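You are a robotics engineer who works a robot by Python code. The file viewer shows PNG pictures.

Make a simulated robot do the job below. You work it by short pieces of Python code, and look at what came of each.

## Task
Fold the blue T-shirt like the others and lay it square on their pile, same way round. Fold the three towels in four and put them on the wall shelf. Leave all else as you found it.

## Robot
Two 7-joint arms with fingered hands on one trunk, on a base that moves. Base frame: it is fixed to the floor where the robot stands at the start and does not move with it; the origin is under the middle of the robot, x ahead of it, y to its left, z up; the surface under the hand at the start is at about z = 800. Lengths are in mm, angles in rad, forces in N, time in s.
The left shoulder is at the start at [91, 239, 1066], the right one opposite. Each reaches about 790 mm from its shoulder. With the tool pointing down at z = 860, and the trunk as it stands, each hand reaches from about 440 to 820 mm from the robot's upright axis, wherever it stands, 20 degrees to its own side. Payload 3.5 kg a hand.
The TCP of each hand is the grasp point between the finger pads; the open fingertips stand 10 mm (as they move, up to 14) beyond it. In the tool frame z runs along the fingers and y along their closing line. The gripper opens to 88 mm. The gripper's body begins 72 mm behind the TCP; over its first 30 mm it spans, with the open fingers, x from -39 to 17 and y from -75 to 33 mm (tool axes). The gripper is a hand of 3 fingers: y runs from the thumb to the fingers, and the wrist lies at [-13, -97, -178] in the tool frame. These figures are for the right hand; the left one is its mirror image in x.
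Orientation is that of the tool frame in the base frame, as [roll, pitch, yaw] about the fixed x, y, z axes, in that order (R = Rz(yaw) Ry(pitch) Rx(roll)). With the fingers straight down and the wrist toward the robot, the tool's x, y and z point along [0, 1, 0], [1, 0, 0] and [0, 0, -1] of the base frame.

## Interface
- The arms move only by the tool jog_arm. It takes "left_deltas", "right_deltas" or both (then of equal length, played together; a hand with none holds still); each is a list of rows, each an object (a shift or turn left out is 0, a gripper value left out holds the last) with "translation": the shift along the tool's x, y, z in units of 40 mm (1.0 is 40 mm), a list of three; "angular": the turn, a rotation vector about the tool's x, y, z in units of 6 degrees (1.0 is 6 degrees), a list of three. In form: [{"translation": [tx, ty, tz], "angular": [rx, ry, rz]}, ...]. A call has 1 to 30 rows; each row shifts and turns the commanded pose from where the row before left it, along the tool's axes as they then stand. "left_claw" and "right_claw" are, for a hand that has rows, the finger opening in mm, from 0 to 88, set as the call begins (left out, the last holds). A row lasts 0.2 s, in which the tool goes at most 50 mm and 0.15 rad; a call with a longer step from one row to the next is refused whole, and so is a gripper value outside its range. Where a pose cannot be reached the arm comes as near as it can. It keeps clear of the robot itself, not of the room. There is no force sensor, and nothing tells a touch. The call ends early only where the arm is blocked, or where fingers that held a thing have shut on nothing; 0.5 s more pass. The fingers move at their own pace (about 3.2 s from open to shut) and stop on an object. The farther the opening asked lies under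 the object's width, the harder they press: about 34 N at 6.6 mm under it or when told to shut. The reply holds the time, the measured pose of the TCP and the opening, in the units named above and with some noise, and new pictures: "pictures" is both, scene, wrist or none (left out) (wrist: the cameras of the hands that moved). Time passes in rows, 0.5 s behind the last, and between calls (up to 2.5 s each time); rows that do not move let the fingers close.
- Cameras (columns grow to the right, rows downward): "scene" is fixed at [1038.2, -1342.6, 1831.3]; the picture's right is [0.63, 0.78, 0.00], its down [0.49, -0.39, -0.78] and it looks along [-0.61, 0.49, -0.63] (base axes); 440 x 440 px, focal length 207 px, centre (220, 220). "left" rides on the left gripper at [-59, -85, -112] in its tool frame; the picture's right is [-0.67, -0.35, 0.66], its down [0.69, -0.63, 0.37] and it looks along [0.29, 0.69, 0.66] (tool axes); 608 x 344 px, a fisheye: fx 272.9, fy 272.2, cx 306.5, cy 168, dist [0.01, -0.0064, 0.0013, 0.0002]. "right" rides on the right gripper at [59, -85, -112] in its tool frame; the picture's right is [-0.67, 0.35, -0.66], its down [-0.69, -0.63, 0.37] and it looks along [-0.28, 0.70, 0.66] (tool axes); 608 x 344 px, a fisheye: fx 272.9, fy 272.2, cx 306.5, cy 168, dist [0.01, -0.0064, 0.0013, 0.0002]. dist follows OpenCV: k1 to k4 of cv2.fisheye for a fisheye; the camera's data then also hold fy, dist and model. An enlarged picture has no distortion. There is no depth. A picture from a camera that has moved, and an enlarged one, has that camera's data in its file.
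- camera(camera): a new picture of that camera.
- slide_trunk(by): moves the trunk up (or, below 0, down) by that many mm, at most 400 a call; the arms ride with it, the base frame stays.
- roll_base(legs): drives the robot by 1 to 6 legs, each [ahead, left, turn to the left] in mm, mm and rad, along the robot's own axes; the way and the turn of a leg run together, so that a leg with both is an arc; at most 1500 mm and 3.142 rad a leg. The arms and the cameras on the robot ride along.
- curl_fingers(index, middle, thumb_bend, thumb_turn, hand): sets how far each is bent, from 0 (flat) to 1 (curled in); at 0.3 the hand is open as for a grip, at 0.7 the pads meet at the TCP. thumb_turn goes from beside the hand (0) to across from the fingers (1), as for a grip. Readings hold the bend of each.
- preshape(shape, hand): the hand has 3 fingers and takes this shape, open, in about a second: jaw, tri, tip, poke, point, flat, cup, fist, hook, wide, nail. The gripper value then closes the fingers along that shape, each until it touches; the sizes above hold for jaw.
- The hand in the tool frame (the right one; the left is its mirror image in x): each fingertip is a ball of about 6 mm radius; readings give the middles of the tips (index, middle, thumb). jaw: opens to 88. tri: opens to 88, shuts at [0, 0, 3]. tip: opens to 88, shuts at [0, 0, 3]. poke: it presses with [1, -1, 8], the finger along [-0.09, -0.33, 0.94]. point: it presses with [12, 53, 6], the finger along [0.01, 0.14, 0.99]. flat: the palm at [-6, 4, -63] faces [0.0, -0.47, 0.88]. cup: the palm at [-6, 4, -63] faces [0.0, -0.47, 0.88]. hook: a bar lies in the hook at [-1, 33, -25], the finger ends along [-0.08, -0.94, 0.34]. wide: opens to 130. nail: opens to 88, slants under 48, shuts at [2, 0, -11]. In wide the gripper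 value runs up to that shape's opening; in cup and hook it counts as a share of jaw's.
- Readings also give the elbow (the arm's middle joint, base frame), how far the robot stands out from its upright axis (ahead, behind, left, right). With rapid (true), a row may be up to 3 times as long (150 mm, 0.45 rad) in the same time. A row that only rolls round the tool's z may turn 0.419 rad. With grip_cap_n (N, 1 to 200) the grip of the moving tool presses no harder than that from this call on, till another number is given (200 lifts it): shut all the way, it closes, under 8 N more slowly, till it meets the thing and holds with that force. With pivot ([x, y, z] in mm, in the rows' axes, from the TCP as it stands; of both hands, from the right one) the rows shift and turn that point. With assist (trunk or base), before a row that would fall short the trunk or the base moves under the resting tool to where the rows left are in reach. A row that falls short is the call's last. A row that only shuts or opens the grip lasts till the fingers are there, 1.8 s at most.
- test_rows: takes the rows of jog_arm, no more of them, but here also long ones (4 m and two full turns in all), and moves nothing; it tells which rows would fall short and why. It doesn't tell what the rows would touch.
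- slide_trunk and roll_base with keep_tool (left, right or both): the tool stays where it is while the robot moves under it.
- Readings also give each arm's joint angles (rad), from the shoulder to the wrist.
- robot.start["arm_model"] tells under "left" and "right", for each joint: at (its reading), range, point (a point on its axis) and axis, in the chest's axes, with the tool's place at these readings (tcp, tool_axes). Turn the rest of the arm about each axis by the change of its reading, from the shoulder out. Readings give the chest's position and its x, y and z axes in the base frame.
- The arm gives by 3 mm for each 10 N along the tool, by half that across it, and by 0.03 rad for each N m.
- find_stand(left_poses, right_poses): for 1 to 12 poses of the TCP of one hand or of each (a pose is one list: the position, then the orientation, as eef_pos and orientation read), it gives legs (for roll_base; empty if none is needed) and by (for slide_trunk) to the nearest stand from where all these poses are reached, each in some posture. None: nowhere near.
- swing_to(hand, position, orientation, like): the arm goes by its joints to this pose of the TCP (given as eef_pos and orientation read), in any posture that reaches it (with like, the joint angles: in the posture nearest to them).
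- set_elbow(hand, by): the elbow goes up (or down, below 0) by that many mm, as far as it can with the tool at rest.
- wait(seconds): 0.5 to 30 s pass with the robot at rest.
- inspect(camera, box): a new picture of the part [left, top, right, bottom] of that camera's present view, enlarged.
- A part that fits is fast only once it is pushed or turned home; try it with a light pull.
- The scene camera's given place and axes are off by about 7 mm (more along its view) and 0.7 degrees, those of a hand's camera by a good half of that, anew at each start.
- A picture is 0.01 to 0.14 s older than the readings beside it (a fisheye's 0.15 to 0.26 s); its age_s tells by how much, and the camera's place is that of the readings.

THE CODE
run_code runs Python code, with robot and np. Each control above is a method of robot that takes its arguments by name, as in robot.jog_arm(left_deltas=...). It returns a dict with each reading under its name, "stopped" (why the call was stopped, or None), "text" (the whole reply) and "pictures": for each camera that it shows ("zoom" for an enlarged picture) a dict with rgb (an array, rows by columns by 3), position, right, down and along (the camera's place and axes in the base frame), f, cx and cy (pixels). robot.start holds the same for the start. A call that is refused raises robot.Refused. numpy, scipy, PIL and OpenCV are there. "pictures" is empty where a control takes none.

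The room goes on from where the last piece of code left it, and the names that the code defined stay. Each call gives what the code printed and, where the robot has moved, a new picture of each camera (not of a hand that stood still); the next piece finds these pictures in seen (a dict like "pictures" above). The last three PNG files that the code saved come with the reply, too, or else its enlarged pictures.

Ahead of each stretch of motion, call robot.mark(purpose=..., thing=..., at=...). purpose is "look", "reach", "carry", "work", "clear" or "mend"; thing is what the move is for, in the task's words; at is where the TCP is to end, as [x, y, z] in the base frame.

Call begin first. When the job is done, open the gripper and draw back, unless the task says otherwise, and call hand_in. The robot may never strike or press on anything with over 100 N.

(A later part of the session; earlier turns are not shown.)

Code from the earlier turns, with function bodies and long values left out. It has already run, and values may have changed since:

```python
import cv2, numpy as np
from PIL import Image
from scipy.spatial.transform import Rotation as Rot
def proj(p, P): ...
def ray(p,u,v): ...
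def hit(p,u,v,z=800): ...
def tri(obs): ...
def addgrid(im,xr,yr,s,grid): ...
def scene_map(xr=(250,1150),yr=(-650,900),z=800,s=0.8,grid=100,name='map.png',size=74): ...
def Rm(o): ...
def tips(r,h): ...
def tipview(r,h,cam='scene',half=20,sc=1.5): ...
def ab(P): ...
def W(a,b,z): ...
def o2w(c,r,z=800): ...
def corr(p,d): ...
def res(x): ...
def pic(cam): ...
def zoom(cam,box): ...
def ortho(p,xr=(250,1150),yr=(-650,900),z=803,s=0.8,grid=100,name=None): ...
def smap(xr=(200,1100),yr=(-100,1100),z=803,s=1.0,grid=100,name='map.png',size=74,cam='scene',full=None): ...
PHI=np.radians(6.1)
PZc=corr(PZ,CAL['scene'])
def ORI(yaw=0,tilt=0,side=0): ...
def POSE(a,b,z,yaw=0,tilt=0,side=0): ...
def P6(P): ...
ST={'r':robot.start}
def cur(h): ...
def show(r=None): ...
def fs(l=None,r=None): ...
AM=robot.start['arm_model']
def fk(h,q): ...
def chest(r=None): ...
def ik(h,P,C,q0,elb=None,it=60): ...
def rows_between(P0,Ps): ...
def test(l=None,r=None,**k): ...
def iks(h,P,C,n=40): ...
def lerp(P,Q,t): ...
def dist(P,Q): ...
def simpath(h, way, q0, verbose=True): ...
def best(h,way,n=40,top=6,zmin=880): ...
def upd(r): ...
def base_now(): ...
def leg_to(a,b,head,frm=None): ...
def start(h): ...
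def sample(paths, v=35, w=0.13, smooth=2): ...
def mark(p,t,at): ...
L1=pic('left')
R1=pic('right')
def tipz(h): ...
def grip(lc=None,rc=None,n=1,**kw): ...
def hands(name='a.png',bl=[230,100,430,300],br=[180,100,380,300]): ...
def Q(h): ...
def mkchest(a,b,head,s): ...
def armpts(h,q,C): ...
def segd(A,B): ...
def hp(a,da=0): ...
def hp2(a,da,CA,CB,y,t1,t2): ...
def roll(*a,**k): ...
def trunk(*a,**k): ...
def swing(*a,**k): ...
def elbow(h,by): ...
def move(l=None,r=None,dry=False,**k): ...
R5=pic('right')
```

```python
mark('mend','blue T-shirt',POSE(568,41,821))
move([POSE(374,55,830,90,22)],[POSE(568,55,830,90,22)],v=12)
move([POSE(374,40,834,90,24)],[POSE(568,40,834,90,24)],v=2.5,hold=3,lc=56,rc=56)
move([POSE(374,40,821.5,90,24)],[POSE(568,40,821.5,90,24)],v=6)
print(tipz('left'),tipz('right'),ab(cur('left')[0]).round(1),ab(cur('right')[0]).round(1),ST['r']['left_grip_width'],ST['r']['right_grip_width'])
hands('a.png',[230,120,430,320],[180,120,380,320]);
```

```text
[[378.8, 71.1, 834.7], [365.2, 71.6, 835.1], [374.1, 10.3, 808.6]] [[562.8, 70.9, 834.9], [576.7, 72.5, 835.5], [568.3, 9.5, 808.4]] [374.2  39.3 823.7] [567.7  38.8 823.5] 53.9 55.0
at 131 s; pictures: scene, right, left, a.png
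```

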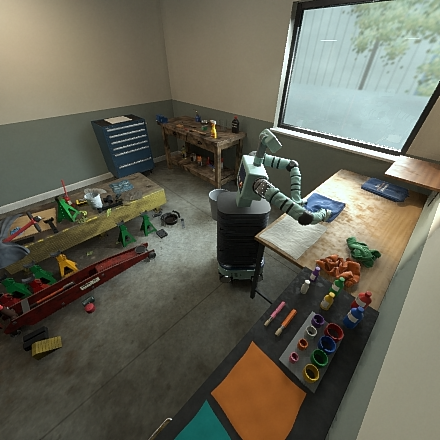

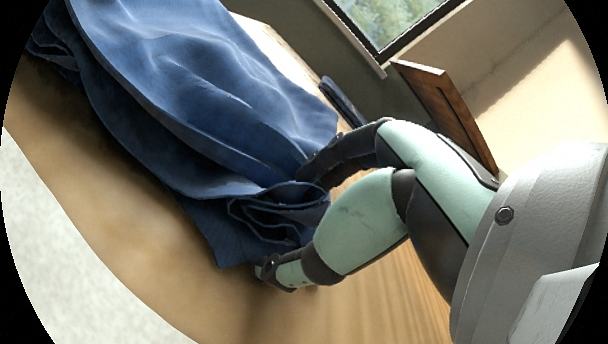

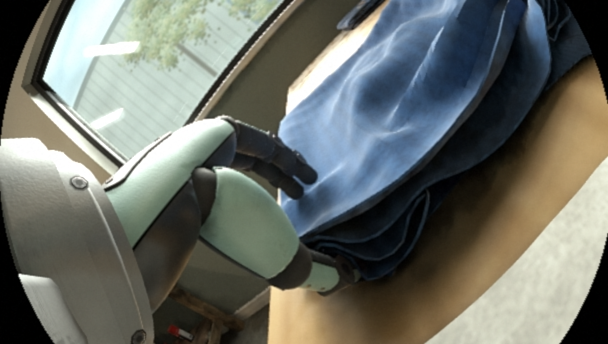

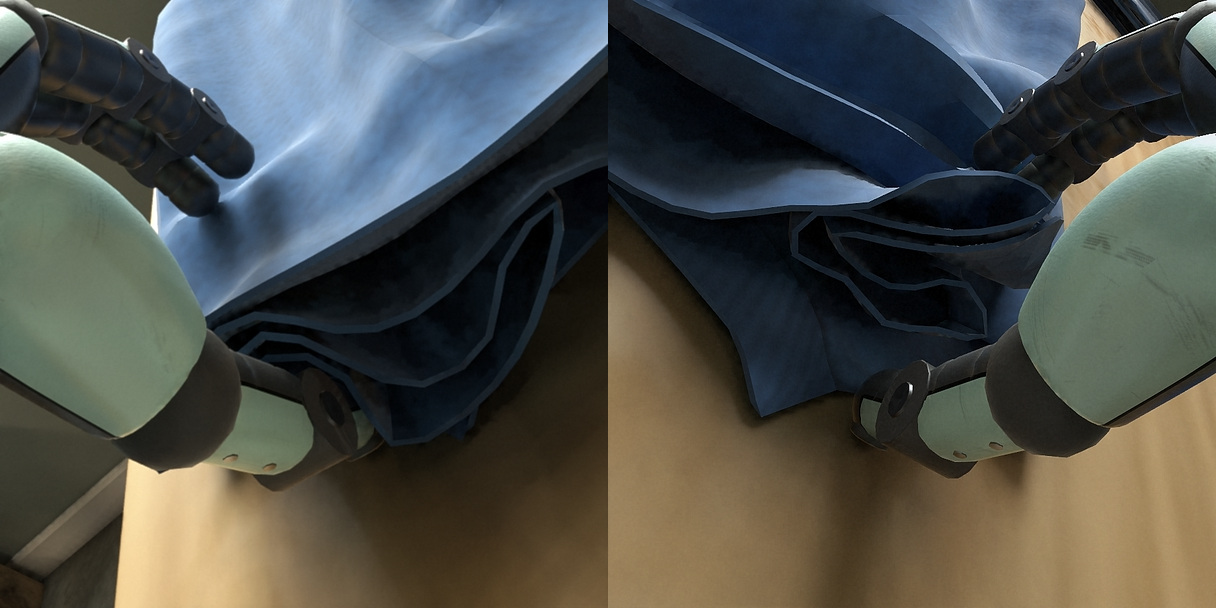

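```python
move([POSE(374,54,811.5,90,24)],[POSE(568,54,811.5,90,24)],v=2.0,hold=3,lc=0,rc=0)
print(tipz('left'),tipz('right'),ab(cur('left')[0]).round(1),ab(cur('right')[0]).round(1),ST['r']['left_grip_width'],ST['r']['right_grip_width'])
hands('a.png',[230,120,430,320],[180,120,380,320]);
```

```text
[[380.5, 59.7, 812.9], [365.0, 60.7, 814.5], [375.2, 45.9, 809.7]] [[561.9, 59.4, 815.2], [576.7, 58.8, 814.7], [567.0, 42.4, 808.8]] [374.9  54.3 815.3] [566.9  54.  816.3] 1.6 2.5
at 134 s; pictures: scene, right, left, a.png
```

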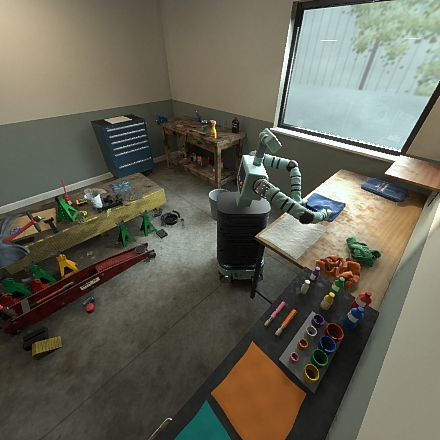

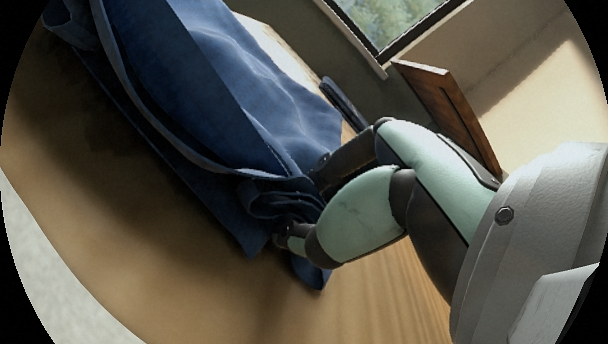

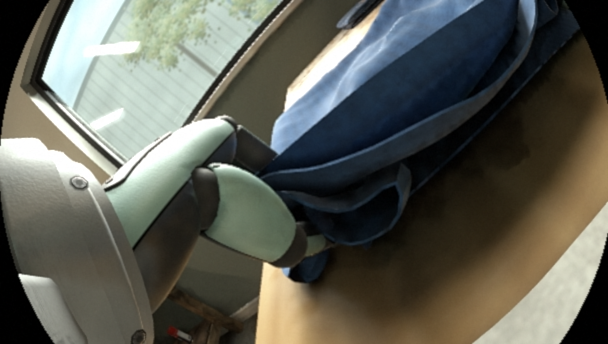

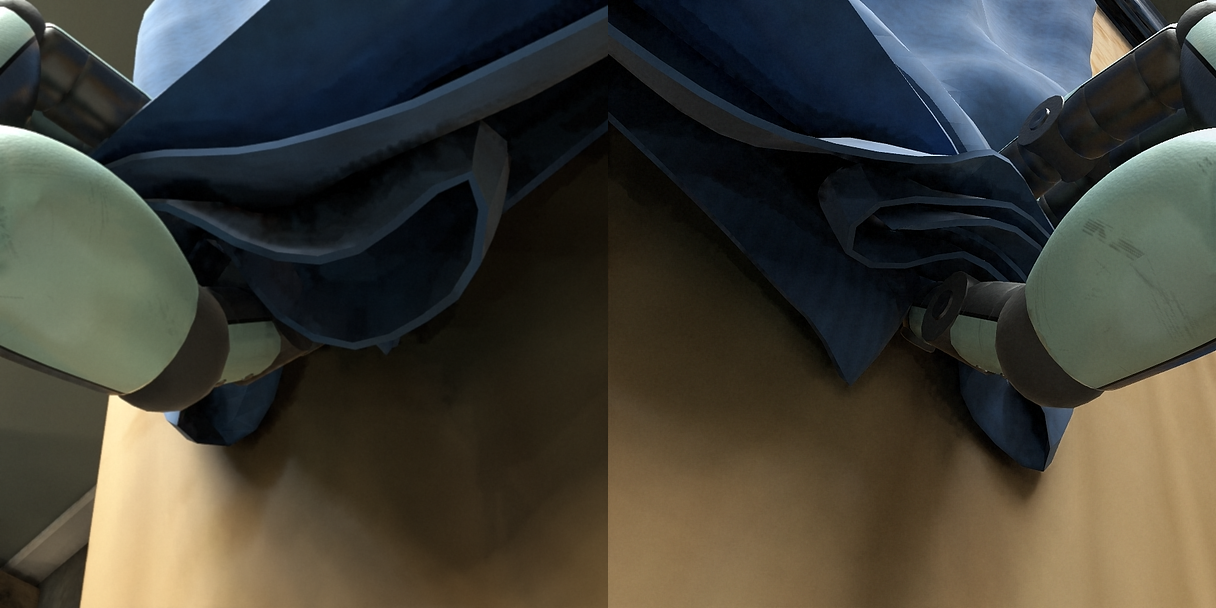

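```python
mark('carry','blue T-shirt',POSE(905,770,850))
move([POSE(374,66,865,90,20)],[POSE(568,66,865,90,20)],v=12,hold=2)
print(tipz('left'),tipz('right'),ST['r']['left_grip_width'],ST['r']['right_grip_width'])
hands('a.png',[230,120,430,320],[180,120,380,320]);
p=zoom('scene',[290,170,370,250]); Image.fromarray(cv2.resize(p['rgb'],None,fx=2,fy=2,interpolation=cv2.INTER_CUBIC)).save('b.png')
```

```text
[[380.0, 70.7, 863.2], [365.5, 69.0, 864.9], [377.4, 57.9, 861.6]] [[562.8, 68.9, 861.8], [577.3, 69.4, 862.6], [568.1, 52.3, 858.2]] 0.0 0.0
at 136 s; pictures: scene, right, left, a.png, b.png
```

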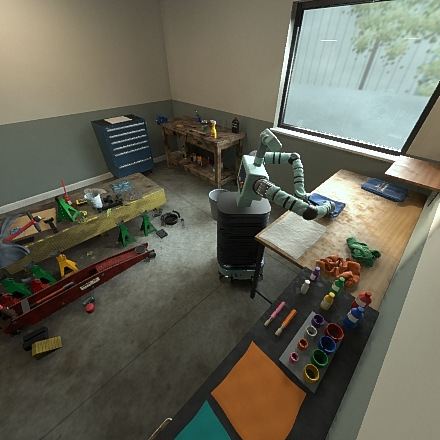

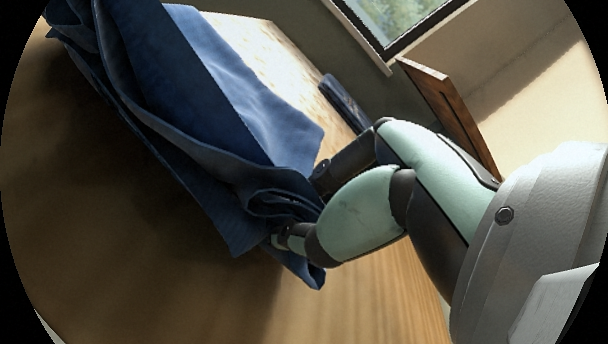

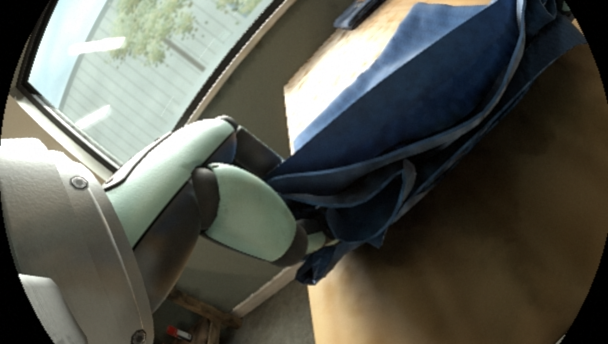

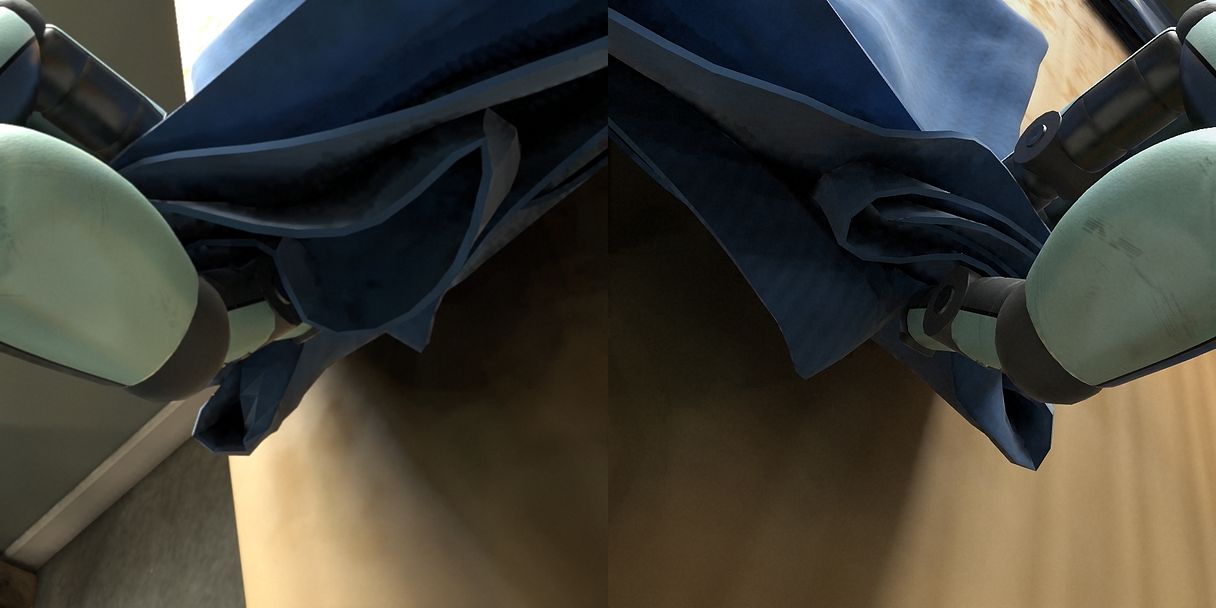

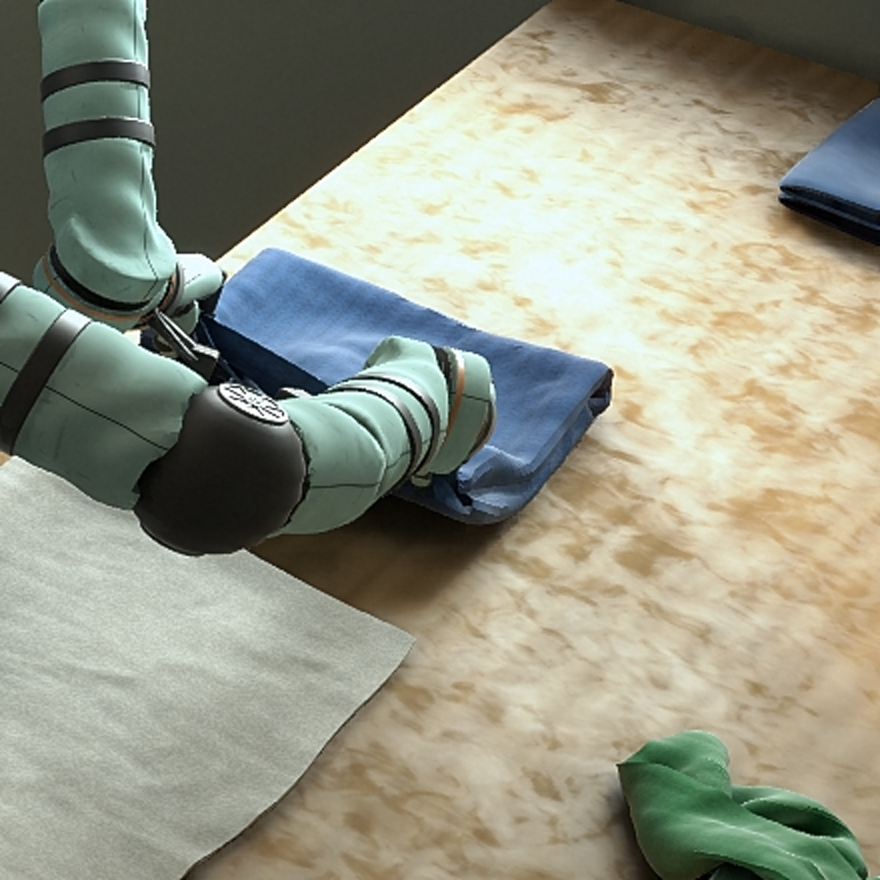

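```python
ims=[]
for p in (R5,L1,R1,PZc):
    ims.append(ortho(p,(550,1000),(680,1080),826,1.2,50))
Image.fromarray(np.vstack([np.hstack(ims[:2]),np.hstack(ims[2:])])).save('a.png')
for p in (R5,L1,R1): print(ab(p['position']).round())
```

```text
[509. 586. 992.]
[ 243.  615. 1196.]
[ 257.  351. 1260.]
at 136 s; pictures: a.png
```

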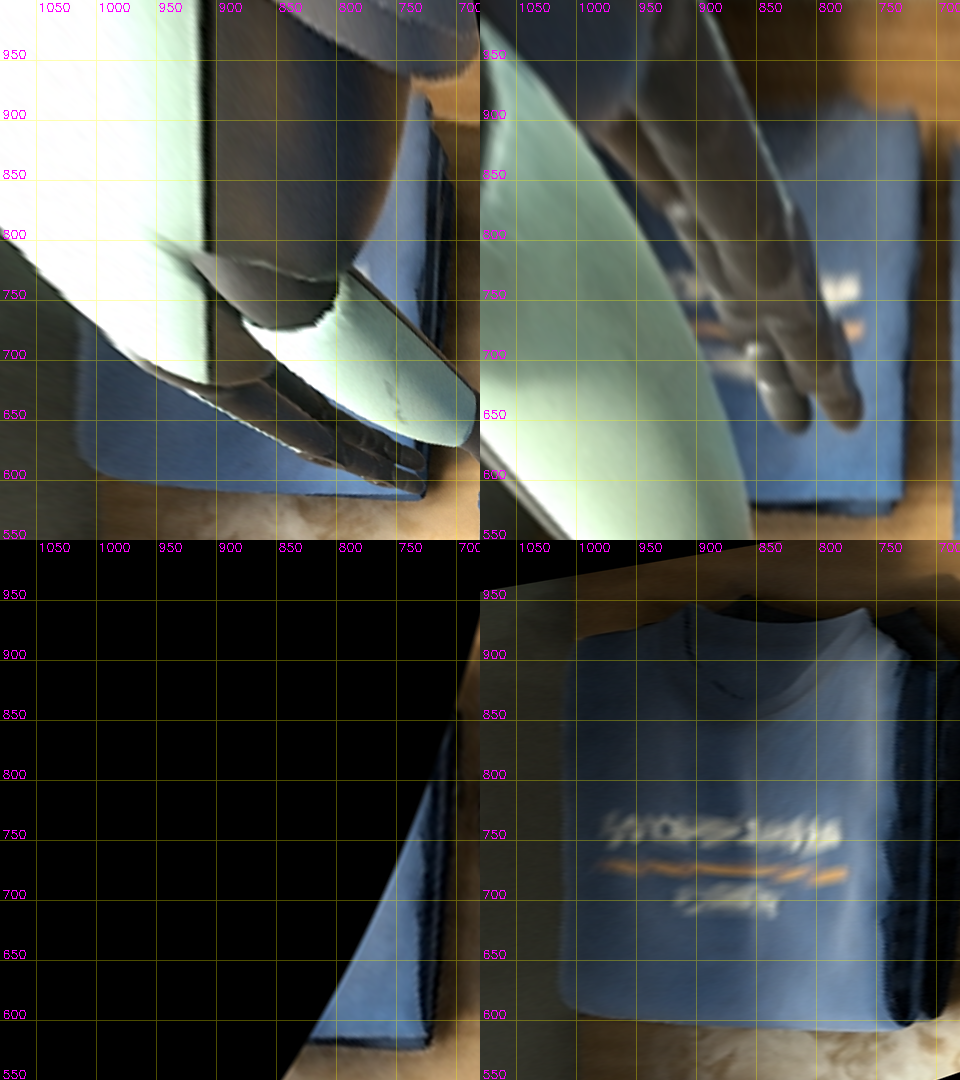

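```python
def pair(a,b,z,psi,off,tilt,half=97):
    s,c=np.sin(np.radians(psi)),np.cos(np.radians(psi))
    return POSE(a-half*s,b+half*c,z,psi+off,tilt),POSE(a+half*s,b-half*c,z,psi+off,tilt)
def ride(P,f,t):
    # pose carried by the base from stand f to stand t
    Rz=Rot.from_euler('z',np.radians(t[2]-f[2])).as_matrix()
    return (W(t[0],t[1],0)+Rz@(P[0]-W(f[0],f[1],0)),Rz@P[1])
S1=(31,-296,48); S2=(-55,600,13); S3=(125,600,13)
hang=pair(500,874,1180,-2.5,14,40)
h1=[ride(P,S2,S1) for P in hang]; print([ab(P[0]).round() for P in h1])
up=[pair(471,120,960,90,0,22),pair(465,200,1090,88,0,28),pair(440,245,1180,78,2,33),tuple(h1)]
down=[pair(530,873,1110,-2.5,14,40),pair(660,868,985,-2.5,14,40),pair(700,866,935,-2.5,14,38),pair(715,866,890,-2.5,14,35)]
d1=[ride(P,S2,S3) for P in down[-1]]
fin=[pair(908,858,850,-2.5,14,30),pair(945,857,858,-2.5,14,30)]
C1=chest(); C2=mkchest(*S2,45); C2b=mkchest(*S2,-70); C3=mkchest(*S3,-70)
for i,h in enumerate(('left','right')):
    way=[(cur(h),C1)]+[(p[i],C1) for p in up]
    s=simpath(h,way,Q(h))
    way=[(hang[i],C2),(hang[i],C2b)]+[(p[i],C2b) for p in down]+[(d1[i],C3)]+[(p[i],C3) for p in fin]
    s=simpath(h,way,s[-1][0])
```

```text
[array([ 276.,  329., 1180.]), array([ 381.,  165., 1180.])]
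  left [375.  66. 866.] q [ 2.03  0.11 -1.99  1.5  -2.55  2.02 -1.24] elb [ 186.   46. 1183.] margin 0.31 err 0.0
  left [374. 120. 960.] q [ 2.2   0.32 -1.97  1.59 -2.5   2.   -1.39] elb [ 151.   72. 1251.] margin 0.33 err 0.0
  left [ 368.  203. 1090.] q [ 2.38  0.55 -2.02  1.58 -2.49  1.91 -1.64] elb [  92.   88. 1318.] margin 0.37 err 0.0
  left [ 345.  265. 1180.] q [ 2.47  0.79 -2.03  1.62 -2.54  1.72 -1.8 ] elb [  24.  110. 1349.] margin 0.32 err 0.0
  left [ 276.  329. 1180.] q [ 2.33  1.41 -1.97  1.95 -2.76  0.91 -1.77] elb [-146.  171. 1294.] margin 0.10 err 0.1
  left [ 504.  971. 1180.] q [ 2.33  1.41 -1.97  1.96 -2.77  0.92 -1.77] elb [  70. 1087. 1294.] margin 0.09 err 0.0
  left [ 504.  971. 1180.] q [ 2.77  1.51 -1.91  1.89 -2.35  1.08 -2.26] elb [  80. 1095. 1190.] margin 0.19 err 0.0
  left [ 534.  970. 1110.] q [ 2.62  1.47 -1.94  1.95 -2.58  1.   -2.  ] elb [ 103. 1097. 1176.] margin 0.24 err 0.0
  left [664. 965. 985.] q [ 2.25  1.08 -1.95  1.5  -2.83  0.77 -1.61] elb [ 222. 1047. 1133.] margin 0.03 err 4.3
  left [704. 963. 935.] q [ 2.15  0.92 -1.98  1.27 -2.83  0.66 -1.51] elb [ 259. 1019. 1103.] margin 0.03 err 4.3
  left [719. 963. 890.] q [ 2.06  0.84 -1.98  1.15 -2.82  0.6  -1.49] elb [ 276. 1007. 1075.] margin 0.03 err 1.2
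  left [899. 963. 890.] q [ 2.06  0.84 -1.98  1.15 -2.82  0.6  -1.49] elb [ 456. 1007. 1075.] margin 0.04 err 0.0
  left [912. 955. 850.] q [ 2.02  0.72 -2.03  0.97 -2.59  0.5  -1.59] elb [ 475.  980. 1054.] margin 0.14 err 0.1
  left [949. 954. 858.] q [ 1.97  0.51 -2.1   0.54 -1.95  0.33 -2.07] elb [ 496.  930. 1022.] margin 0.47 err 0.5
  right [568.  65. 866.] q [ 1.28  1.06 -1.31  1.54  1.44 -0.33  0.19] elb [ 559. -362. 1082.] margin 0.97 err 0.2
  right [568. 120. 960.] q [ 1.47  0.99 -1.28  1.43  1.67 -0.5   0.16] elb [ 555. -321. 1120.] margin 0.99 err 0.0
  right [ 562.  197. 1090.] q [ 1.7   0.81 -1.2   1.14  1.8  -0.65  0.16] elb [ 528. -255. 1166.] margin 1.06 err 0.0
  right [ 535.  225. 1180.] q [ 1.92  0.76 -1.31  1.12  1.55 -0.66  0.6 ] elb [ 504. -234. 1220.] margin 1.05 err 0.0
  right [ 381.  165. 1180.] q [ 2.18  0.6  -1.47  1.72  1.28 -1.84  2.28] elb [ 445. -199. 1280.] margin 0.72 err 0.4
  right [ 496.  777. 1180.] q [ 2.18  0.61 -1.47  1.73  1.28 -1.85  2.29] elb [ 342.  443. 1281.] margin 0.71 err 0.0
  right [ 496.  777. 1180.] q [ 2.51  0.68 -1.3   1.64  1.55 -2.    2.13] elb [ 358.  448. 1205.] margin 0.46 err 0.0
  right [ 526.  776. 1110.] q [ 2.38  0.69 -1.37  1.74  1.39 -1.94  2.21] elb [ 382.  442. 1170.] margin 0.50 err 0.0
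  right [656. 771. 985.] q [ 2.09  0.65 -1.5   1.48  0.9  -1.49  2.05] elb [ 418.  440. 1084.] margin 0.64 err 0.0
  right [696. 769. 935.] q [ 2.01  0.59 -1.55  1.3   0.81 -1.31  1.99] elb [ 422.  451. 1056.] margin 0.90 err 0.0
  right [711. 769. 890.] q [ 1.96  0.54 -1.58  1.19  0.78 -1.2   1.96] elb [ 423.  462. 1033.] margin 0.94 err 0.0
  right [891. 769. 890.] q [ 1.96  0.54 -1.58  1.19  0.78 -1.2   1.96] elb [ 603.  462. 1033.] margin 0.94 err 0.0
  right [904. 761. 850.] q [ 1.91  0.51 -1.59  1.08  0.82 -1.09  1.87] elb [ 603.  468. 1017.] margin 0.91 err 0.0
  right [941. 760. 858.] q [ 1.92  0.42 -1.6   0.81  0.86 -0.91  1.68] elb [ 596.  493. 1012.] margin 0.78 err 0.1
at 136 s; pictures: none, as the robot has not moved
```

```python
BOX={'sill':([-900,1025,1000],[725,1200,1042]),'wall':([-2000,1060,0],[2000,1300,3000]),'shelf':([727,530,1058],[1080,1060,1083]),'table':([298,-512,768],[1075,1060,801]),'back':([1078,-2000,0],[1300,2000,3000])}
def clear(h,q,C):
    A=ab(armpts(h,q,C)); t=np.linspace(0,1,7)[:,None]
    pts=np.vstack([A[0]+(A[1]-A[0])*t,A[1]+(A[2]-A[1])*t]); rad=np.r_[70,60,50,50,50,50,52,52,48,48,48,48,55,72]
    out={}
    for k,(lo,hi) in BOX.items(): out[k]=float((np.linalg.norm(pts-np.clip(pts,lo,hi),axis=1)-rad).min())
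    k=min(out,key=out.get); return out[k],k
def lift_elbow(h,q,P,C,by=1000,m=0.1):
    lo,hi=np.array(AM[h]['range']).T; q=np.array(q,float); z0=armpts(h,q,C)[1][2]; sg=np.sign(by)
    for _ in range(80):
        p,R,pts,ax=fk(h,q); J=np.vstack([np.cross(ax,p-pts).T/300,ax.T]); n=np.linalg.svd(J)[2][-1]
        z=armpts(h,q,C)[1][2]
        if (armpts(h,q+.01*n,C)[1][2]-z)*sg<0: n=-n
        q2,e,ea,el=ik(h,P,C,q+.05*n); mg=lambda v:np.minimum(v-lo,hi-v).min()
        if (el[2]-z)*sg<0.05 or (mg(q2)<m and mg(q2)<mg(q)) or e>2: break
        q=q2
        if abs(el[2]-z0)>=abs(by): break
    return q
def fine(way,step=35):
    out=[way[0]]
    for (P0,C0),(P,C) in zip(way,way[1:]):
        n=int(max(dist(P0,P)[0]/step,dist(P0,P)[1]/.15,dist(C0,C)[0]/step,dist(C0,C)[1]/.15))+1
        out+=[(lerp(P0,P,(k+1)/n),lerp(C0,C,(k+1)/n)) for k in range(n)]
    return out
def rate(h,way,q):
    w=fine(way); s=simpath(h,w,q,False); c=min(clear(h,t[0],x[1]) for t,x in zip(s,w))
    return round(max(t[3] for t in s),1),round(float(min(t[2] for t in s)),2),(round(c[0]),c[1]),s[-1][0]
res_=[]
for off in (5,14,25):
  for hd in (15,25,35):
    for b0 in (520,570,620):
      S3=(135,b0,hd); S2=(-80,b0,hd)
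      hang=pair(500,874,1180,-2.5,off,40)
      down=[pair(530,873,1110,-2.5,off,40),pair(650,868,990,-2.5,off,40),pair(680,866,940,-2.5,off,38),pair(690,866,890,-2.5,off,35)]
      d1=[ride(P,S2,S3) for P in down[-1]]; fin=[pair(908,858,850,-2.5,off,30),pair(935,857,858,-2.5,off,30)]
      C2b=mkchest(*S2,-70); C3=mkchest(*S3,-70); o=[]
      for i,h,q0 in ((0,'left',[2.6,1.0,-2.1,1.6,-2.3,1.2,-1.9]),(1,'right',[2.3,0.6,-1.4,1.5,1.5,-1.6,1.8])):
          q,e,_,_=ik(h,hang[i],C2b,q0)
          if h=='left': q=lift_elbow(h,q,hang[i],C2b)
          o.append(rate(h,[(hang[i],C2b)]+[(p[i],C2b) for p in down]+[(d1[i],C3)]+[(p[i],C3) for p in fin],q)[:3])
      print(off,hd,b0,o)
```

```text
5 15 520 [(np.float64(2.5), 0.05, (-15, 'sill')), (np.float64(11.4), 0.03, (6, 'shelf'))]
5 15 570 [(np.float64(0.6), 0.03, (-52, 'wall')), (np.float64(0.5), 0.37, (6, 'shelf'))]
5 15 620 [(np.float64(0.5), 0.05, (-52, 'wall')), (np.float64(0.5), 0.36, (6, 'shelf'))]
5 25 520 [(np.float64(48.2), 0.03, (-15, 'sill')), (np.float64(0.6), 0.37, (6, 'shelf'))]
5 25 570 [(np.float64(74.9), 0.03, (-20, 'wall')), (np.float64(0.6), 0.35, (6, 'shelf'))]
5 25 620 [(np.float64(24.9), 0.03, (-52, 'wall')), (np.float64(0.5), 0.34, (4, 'shelf'))]
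5 35 520 [(np.float64(120.2), 0.03, (-1, 'sill')), (np.float64(0.6), 0.35, (-2, 'shelf'))]
5 35 570 [(np.float64(79.7), 0.03, (-11, 'sill')), (np.float64(0.5), 0.32, (-9, 'shelf'))]
5 35 620 [(np.float64(111.1), 0.03, (-17, 'sill')), (np.float64(0.5), 0.28, (-12, 'shelf'))]
14 15 520 [(np.float64(0.6), 0.12, (-6, 'wall')), (np.float64(0.6), 0.41, (6, 'shelf'))]
14 15 570 [(np.float64(0.3), 0.07, (-44, 'wall')), (np.float64(0.5), 0.42, (6, 'shelf'))]
14 15 620 [(np.float64(0.1), 0.04, (-52, 'wall')), (np.float64(0.5), 0.42, (6, 'shelf'))]
14 25 520 [(np.float64(68.4), 0.03, (6, 'shelf')), (np.float64(0.6), 0.42, (6, 'shelf'))]
14 25 570 [(np.float64(41.4), 0.12, (-7, 'wall')), (np.float64(0.5), 0.41, (6, 'shelf'))]
14 25 620 [(np.float64(34.8), 0.1, (-36, 'wall')), (np.float64(0.5), 0.41, (5, 'shelf'))]
14 35 520 [(np.float64(89.9), 0.03, (17, 'sill')), (np.float64(0.5), 0.4, (-5, 'shelf'))]
14 35 570 [(np.float64(94.9), 0.11, (10, 'sill')), (np.float64(0.5), 0.38, (-10, 'shelf'))]
14 35 620 [(np.float64(79.6), 0.11, (6, 'sill')), (np.float64(0.6), 0.37, (-10, 'shelf'))]
25 15 520 [(np.float64(0.3), 0.1, (6, 'shelf')), (np.float64(0.6), 0.48, (6, 'shelf'))]
25 15 570 [(np.float64(0.1), 0.09, (-24, 'wall')), (np.float64(0.6), 0.49, (6, 'shelf'))]
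25 15 620 [(np.float64(0.6), 0.07, (-50, 'wall')), (np.float64(0.6), 0.51, (6, 'shelf'))]
25 25 520 [(np.float64(48.3), 0.07, (6, 'shelf')), (np.float64(0.5), 0.49, (6, 'shelf'))]
25 25 570 [(np.float64(80.3), 0.11, (6, 'shelf')), (np.float64(0.6), 0.49, (6, 'shelf'))]
25 25 620 [(np.float64(48.5), 0.05, (-14, 'wall')), (np.float64(0.6), 0.48, (6, 'shelf'))]
25 35 520 [(np.float64(117.0), 0.11, (37, 'sill')), (np.float64(0.5), 0.48, (-2, 'shelf'))]
25 35 570 [(np.float64(118.5), 0.11, (31, 'sill')), (np.float64(0.6), 0.45, (-3, 'shelf'))]
25 35 620 [(np.float64(117.1), 0.07, (20, 'sill')), (np.float64(0.6), 0.31, (-4, 'shelf'))]
at 136 s; pictures: none, as the robot has not moved
```

```python
OFF=26; S1=(31,-296,48); S2=(-80,505,14); S3=(140,505,14)
hang=pair(500,874,1185,-2.5,OFF,40)
h1=[ride(P,S2,S1) for P in hang]; print([ab(P[0]).round() for P in h1])
up=[pair(471,120,960,90,0,22),pair(465,200,1090,88,0,28),pair(425,270,1180,75,6,33),tuple(h1)]
down=[pair(530,873,1110,-2.5,OFF,40),pair(650,868,990,-2.5,OFF,40),pair(675,866,935,-2.5,OFF,38),pair(680,866,878,-2.5,OFF,35)]
d1=[ride(P,S2,S3) for P in down[-1]]; fin=[pair(908,858,850,-2.5,OFF,30),pair(935,857,858,-2.5,OFF,30)]
C1=chest(); C2=mkchest(*S2,40); C2b=mkchest(*S2,-80); C3=mkchest(*S3,-80)
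for i,h in enumerate(('left','right')):
    a=rate(h,[(cur(h),C1)]+[(p[i],C1) for p in up],Q(h)); print(h,a, 'at S2',clear(h,a[3],C2),ab(armpts(h,a[3],C2)[1]).round())
    q=a[3]
    if h=='left': q=lift_elbow(h,q,hang[i],C2); print(q.round(2),clear(h,q,C2),ab(armpts(h,q,C2)[1]).round())
    b=rate(h,[(hang[i],C2),(hang[i],C2b)],q); print('  trunk',b,ab(armpts(h,b[3],C2b)[1]).round())
    print('  down',rate(h,[(hang[i],C2b)]+[(p[i],C2b) for p in down]+[(d1[i],C3)]+[(p[i],C3) for p in fin],b[3]))
move([p[0] for p in up],[p[1] for p in up],v=30,dry=True)
```

```text
[array([ 255.,  417., 1185.]), array([ 356.,  252., 1185.])]
left (np.float64(0.4), 0.14, (126, 'table'), array([ 2.27041189,  1.358858  , -1.99299912,  1.69121898, -2.7102946 ,
        0.89823886, -1.82061364])) at S2 (16.8380077341709, 'wall') [  57.  991. 1281.]
[ 2.6   1.23 -2.47  1.69 -2.68  0.74 -1.5 ] (55.71249126912369, 'wall') [  53.  952. 1336.]
  trunk (np.float64(0.2), 0.03, (25, 'wall'), array([ 2.93420479,  1.40851398, -2.21507575,  1.63613844, -2.28417102,
        0.98023584, -2.23320635])) [  55.  983. 1203.]
  down (np.float64(0.5), 0.03, (18, 'shelf'), array([ 1.99789191,  0.64696603, -2.10092697,  0.64347716, -2.17576301,
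        0.46969877, -1.88846249]))
right (np.float64(0.5), 0.82, (126, 'table'), array([ 2.1319811 ,  0.42124001, -1.42427347,  1.35725588,  1.05712263,
       -1.42938389,  1.92166628])) at S2 (293.5880242377501, 'wall') [ 319.  407. 1247.]
  trunk (np.float64(0.1), 0.49, (212, 'table'), array([ 2.48152501,  0.48971903, -1.24807417,  1.28638053,  1.3227996 ,
       -1.61498851,  1.74263663])) [ 336.  416. 1175.]
  down (np.float64(0.6), 0.49, (18, 'shelf'), array([ 1.95270351,  0.22994446, -1.52987049,  0.56115151,  0.92936428,
       -0.70299291,  1.36326387]))
19 rows: every row is in reach
at 136 s; pictures: scene
```

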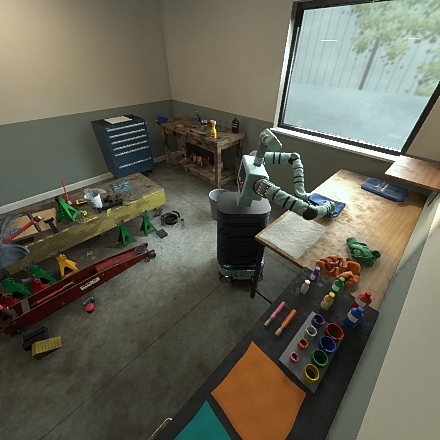

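```python
move([p[0] for p in up[:3]],[p[1] for p in up[:3]],v=26); show()
p=zoom('scene',[280,130,380,230]); Image.fromarray(cv2.resize(p['rgb'],None,fx=2,fy=2,interpolation=cv2.INTER_CUBIC)).save('b.png')
```

```text
left tcp [ 331.1  295.8 1180.3] zdir [ 0.09  0.54 -0.84] ydir [0.13 0.83 0.54] w 0.0 elbow [   7.  121. 1347.] q [2.46, 0.84, -2.05, 1.62, -2.55, 1.68, -1.81]
right tcp [ 517.9  244.3 1179.8] zdir [ 0.09  0.54 -0.84] ydir [0.13 0.83 0.55] w 0.0 elbow [ 491. -219. 1221.] q [1.92, 0.71, -1.29, 1.09, 1.53, -0.66, 0.61]
base [  31. -296.] 48.1 chest [  47. -279. 1122.] bow 10.0 trunk [-201.0, 254.0] t 140.7 stopped None
at 141 s; pictures: scene, right, left, b.png
```

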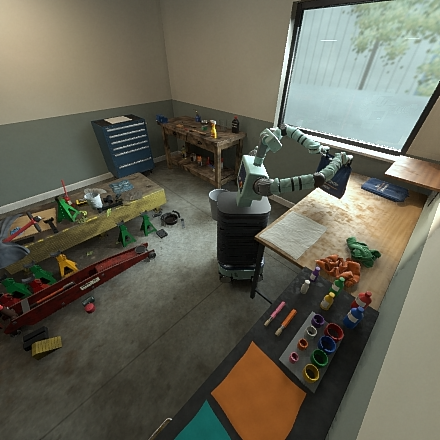

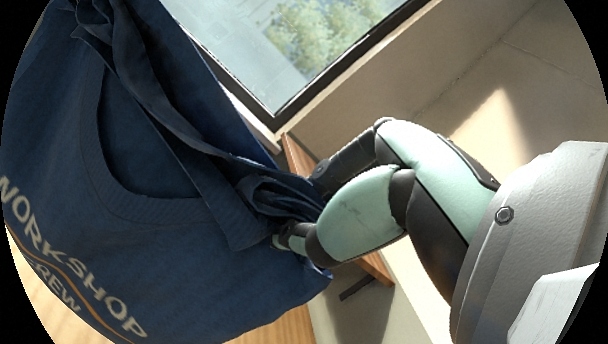

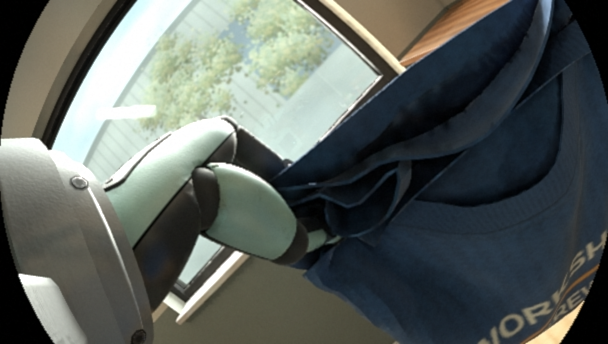

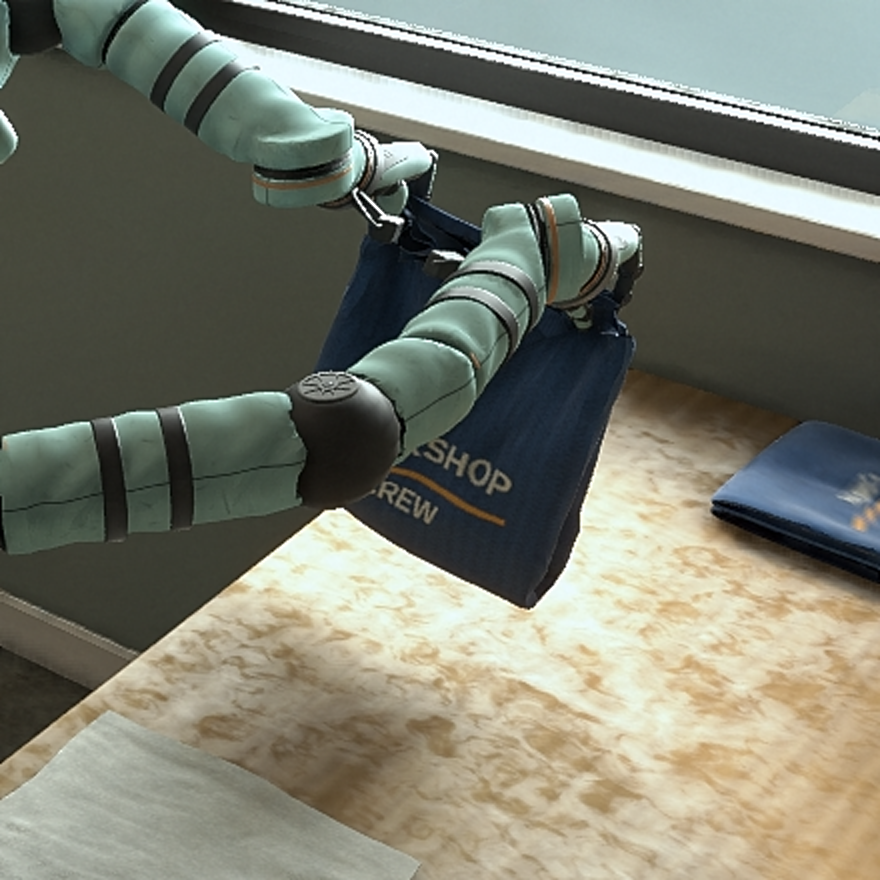

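```python
move([h1[0]],[h1[1]],v=25)
print(ab(ST['r']['left_elbow']).round())
elbow('left',40); show()
q=Q('left'); print(clear('left',q,mkchest(*S2,45)))
assert clear('left',q,mkchest(*S2,45))[0]>20
roll(S2); show()
p=zoom('scene',[300,120,420,240]); Image.fromarray(cv2.resize(p['rgb'],None,fx=2,fy=2,interpolation=cv2.INTER_CUBIC)).save('b.png')
```

```text
[-135.  177. 1290.]
left tcp [ 253.8  419.  1184.3] zdir [ 0.35  0.54 -0.77] ydir [0.41 0.65 0.64] w 0.0 elbow [-120.  157. 1327.] q [2.51, 1.27, -2.34, 1.7, -2.7, 0.79, -1.58]
right tcp [ 354.3  251.7 1184.3] zdir [ 0.35  0.54 -0.77] ydir [0.41 0.65 0.64] w 0.0 elbow [ 417. -161. 1252.] q [2.11, 0.44, -1.39, 1.39, 1.05, -1.47, 1.92]
base [  31. -296.] 48.1 chest [  45. -278. 1122.] bow 10.0 trunk [-201.0, 254.0] t 145.0 stopped None
(43.2714608267072, 'wall')
left tcp [ 528.  947. 1184.] zdir [ 0.6   0.24 -0.77] ydir [0.71 0.29 0.64] w 0.0 elbow [  71.  945. 1327.] q [2.51, 1.27, -2.34, 1.7, -2.7, 0.79, -1.59]
right tcp [ 515.   752.3 1183.9] zdir [ 0.6   0.24 -0.77] ydir [0.71 0.3  0.64] w 0.0 elbow [ 330.  377. 1252.] q [2.11, 0.44, -1.39, 1.39, 1.05, -1.47, 1.92]
base [-68. 487.] 12.9 chest [ -42.  495. 1122.] bow 10.0 trunk [-201.0, 254.0] t 149.8 stopped None
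at 150 s; pictures: scene, right, left, b.png
```

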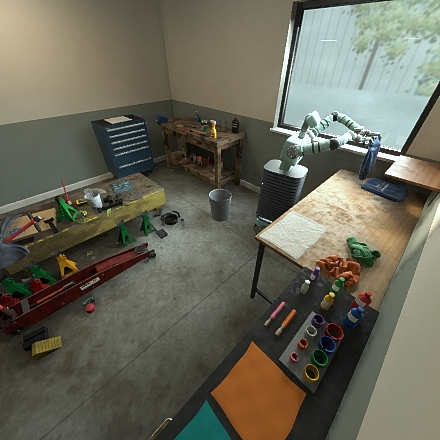

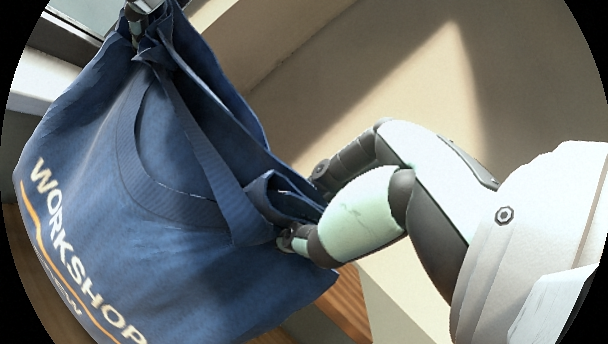

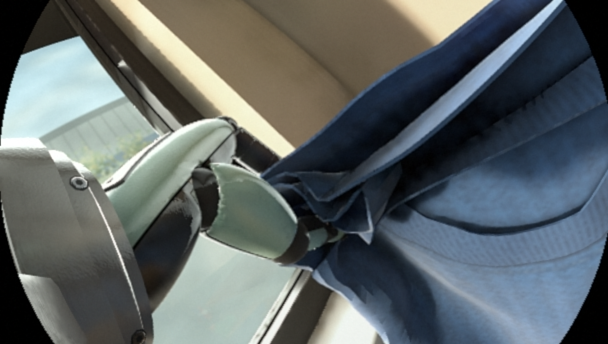

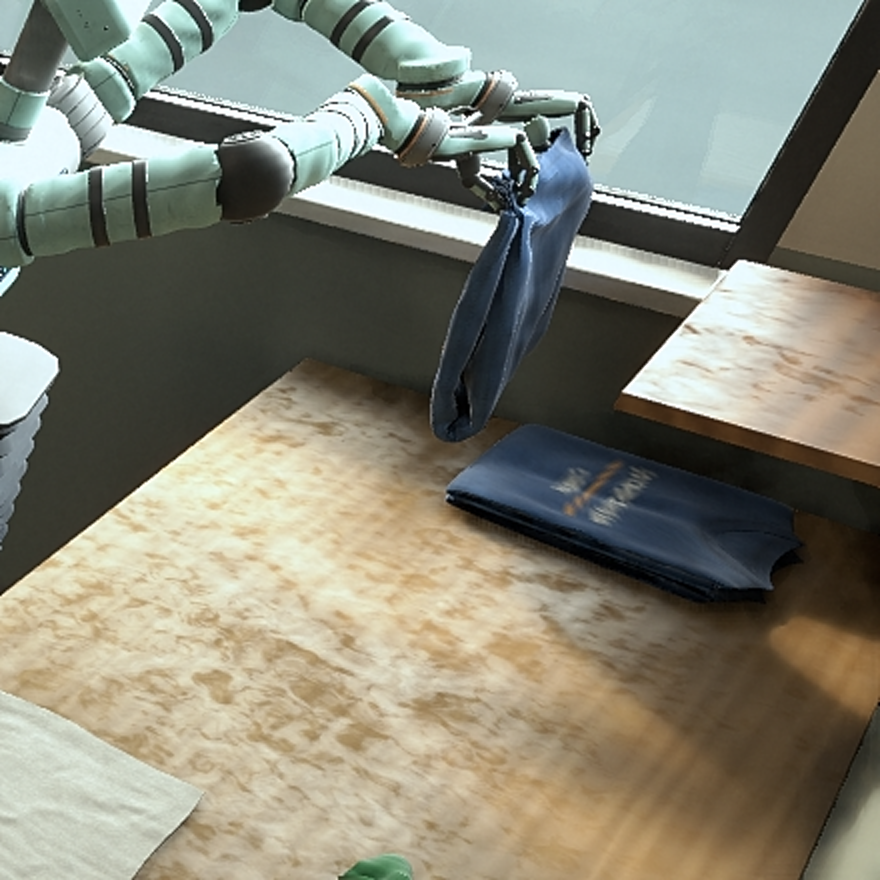

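```python
def overlay(p,pts,sc=2,lines=(),col=(255,0,0)):
    im=cv2.resize(p['rgb'],None,fx=sc,fy=sc,interpolation=cv2.INTER_CUBIC)
    for P in pts:
        u,v=proj(p,P)*sc; cv2.circle(im,(int(u),int(v)),3,col,-1)
    for A,B_ in lines:
        uv=proj(p,np.array([W(*A)+(W(*B_)-W(*A))*t for t in np.linspace(0,1,40)]))*sc
        for u,v in uv:
            if abs(u)<5000 and abs(v)<5000: cv2.circle(im,(int(u),int(v)),1,(0,255,0),-1)
    return im
r_=ST['r']; pts=list(tips(r_,'left'))+list(tips(r_,'right'))+[pic('left')['position'],pic('right')['position']]
p=zoom('scene',[350,124,390,164]); DZ=p
Image.fromarray(overlay(p,pts,2.4)).save('a.png'); print((proj(p,np.array(pts))*2.4).round())
ROOM=[((730,530,1082),(727,1056,1082)),((730,530,1082),(1070,544,1082)),((727,1056,1082),(1074,1060,1082)),((300,1025,1040),(720,1025,1040)),((300,-512,800),(300,1060,800)),((300,1060,800),(1074,1060,800)),((1075,-512,800),(1075,1060,800))]
R8=pic('right'); Image.fromarray(overlay(R8,[],2,ROOM)).save('b.png')
L8=pic('left'); Image.fromarray(overlay(L8,[],2,ROOM)).save('c.png')
```

```text
[[778. 474.]
 [749. 464.]
 [728. 491.]
 [541. 597.]
 [562. 614.]
 [491. 627.]
 [369. 366.]
 [ 96. 390.]]
at 151 s; pictures: a.png, b.png, c.png
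```

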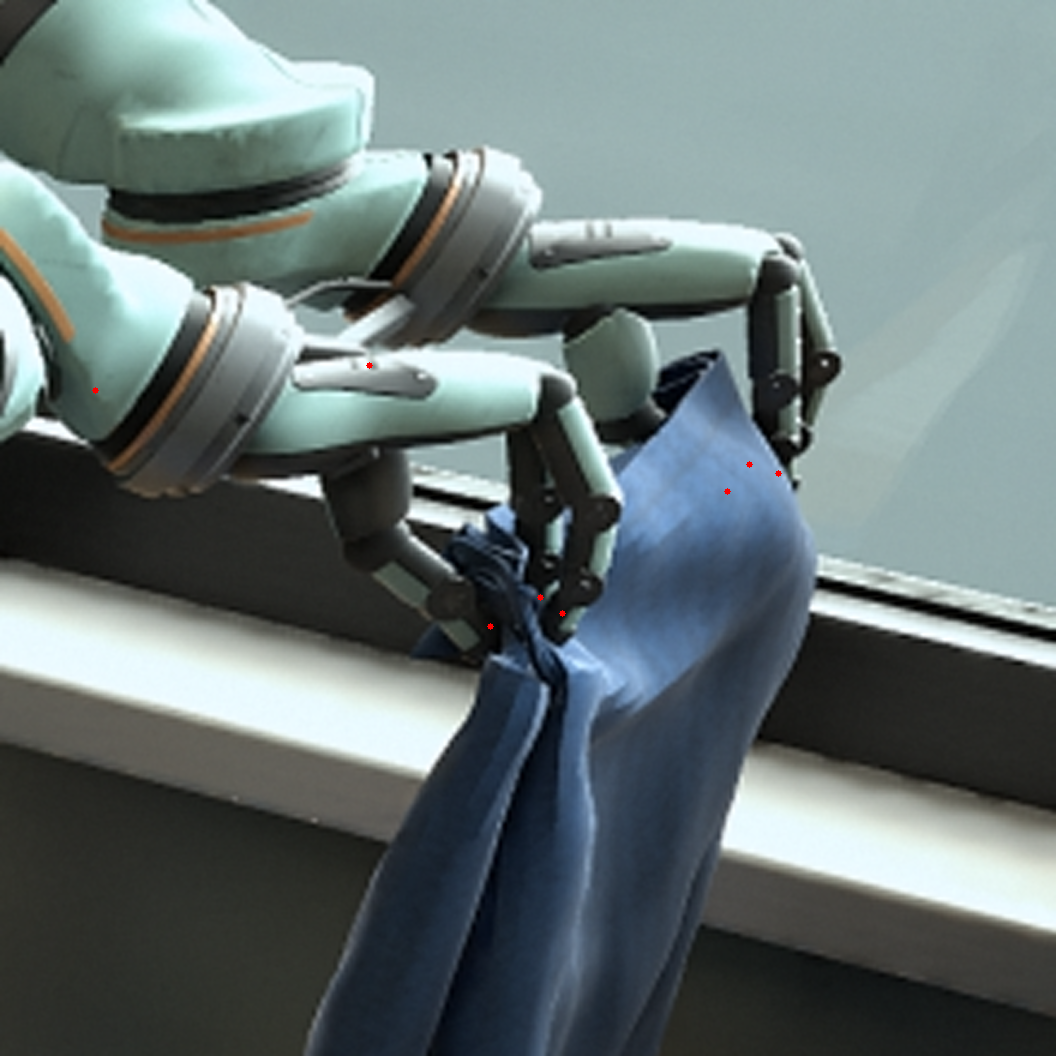

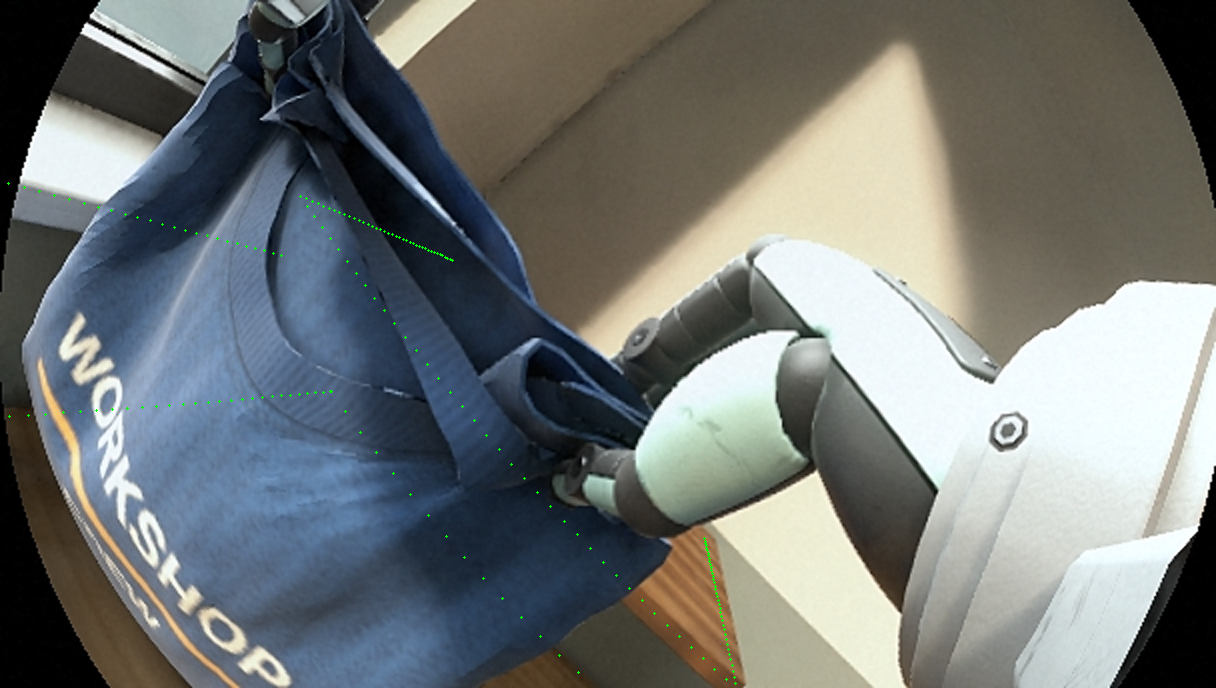

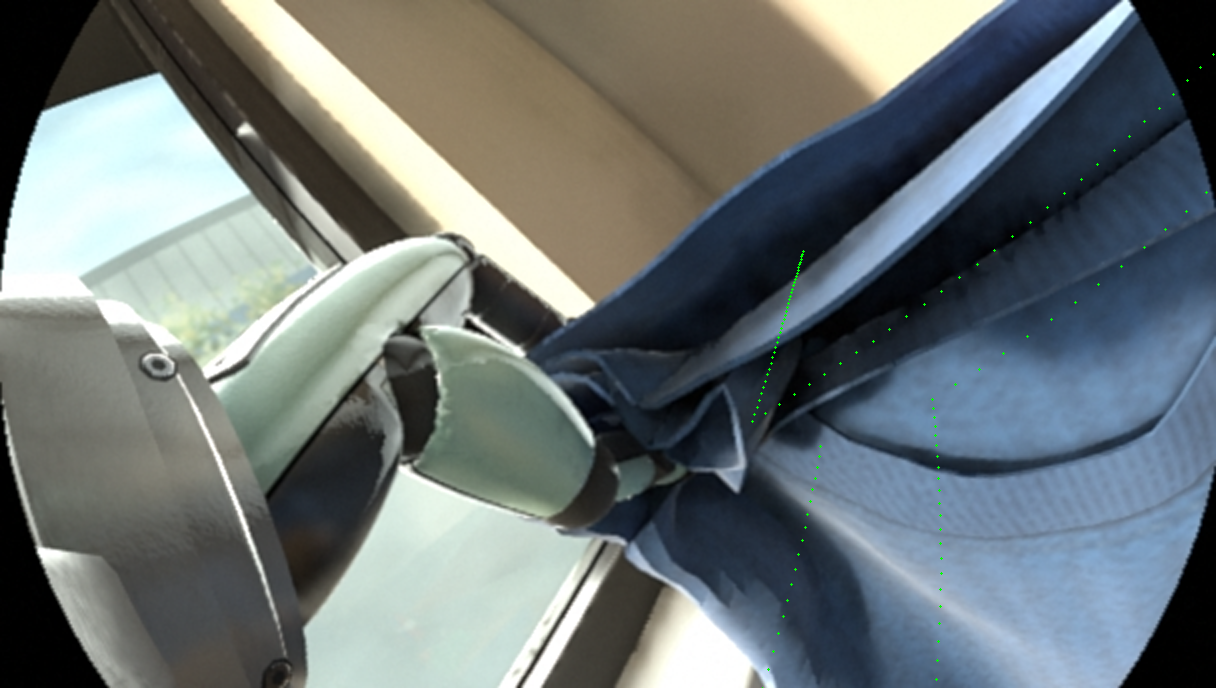

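```python
def stand():
    p,t=base_now(); q=ab([p[0],p[1],0]); return (q[0],q[1],np.degrees(t-PHI))
S2=stand(); S3=(140,505,13)
pre=[pair(510,876,1150,-2.5,OFF,40),pair(535,875,1105,-2.5,OFF,40)]
down=[pair(650,870,990,-2.5,OFF,40),pair(678,868,935,-2.5,OFF,38),pair(690,867,878,-2.5,OFF,35)]
C2=chest(); C2b=mkchest(*S2,-80); C3=mkchest(*S3,-80)
d1=[ride(P,S2,S3) for P in down[-1]]; print([ab(P[0]).round() for P in d1])
for i,h in enumerate(('left','right')):
    a=rate(h,[(cur(h),C2)]+[(p[i],C2) for p in pre],Q(h)); b=rate(h,[(pre[-1][i],C2),(pre[-1][i],C2b)],a[3])
    c=rate(h,[(pre[-1][i],C2b)]+[(p[i],C2b) for p in down]+[(d1[i],C3)]+[(p[i],C3) for p in fin],b[3]); print(h,a[:3],b[:3],c[:3],ab(armpts(h,b[3],C2b)[1]).round())
```

```text
[array([901., 983., 878.]), array([893., 789., 878.])]
left (np.float64(11.0), 0.03, (21, 'wall')) (np.float64(11.0), 0.03, (12, 'wall')) (np.float64(0.6), 0.07, (12, 'wall')) [  89.  996. 1150.]
right (np.float64(0.6), 0.71, (289, 'sill')) (np.float64(0.0), 0.63, (203, 'table')) (np.float64(0.5), 0.43, (18, 'shelf')) [ 366.  408. 1130.]
at 151 s; pictures: none, as the robot has not moved
```

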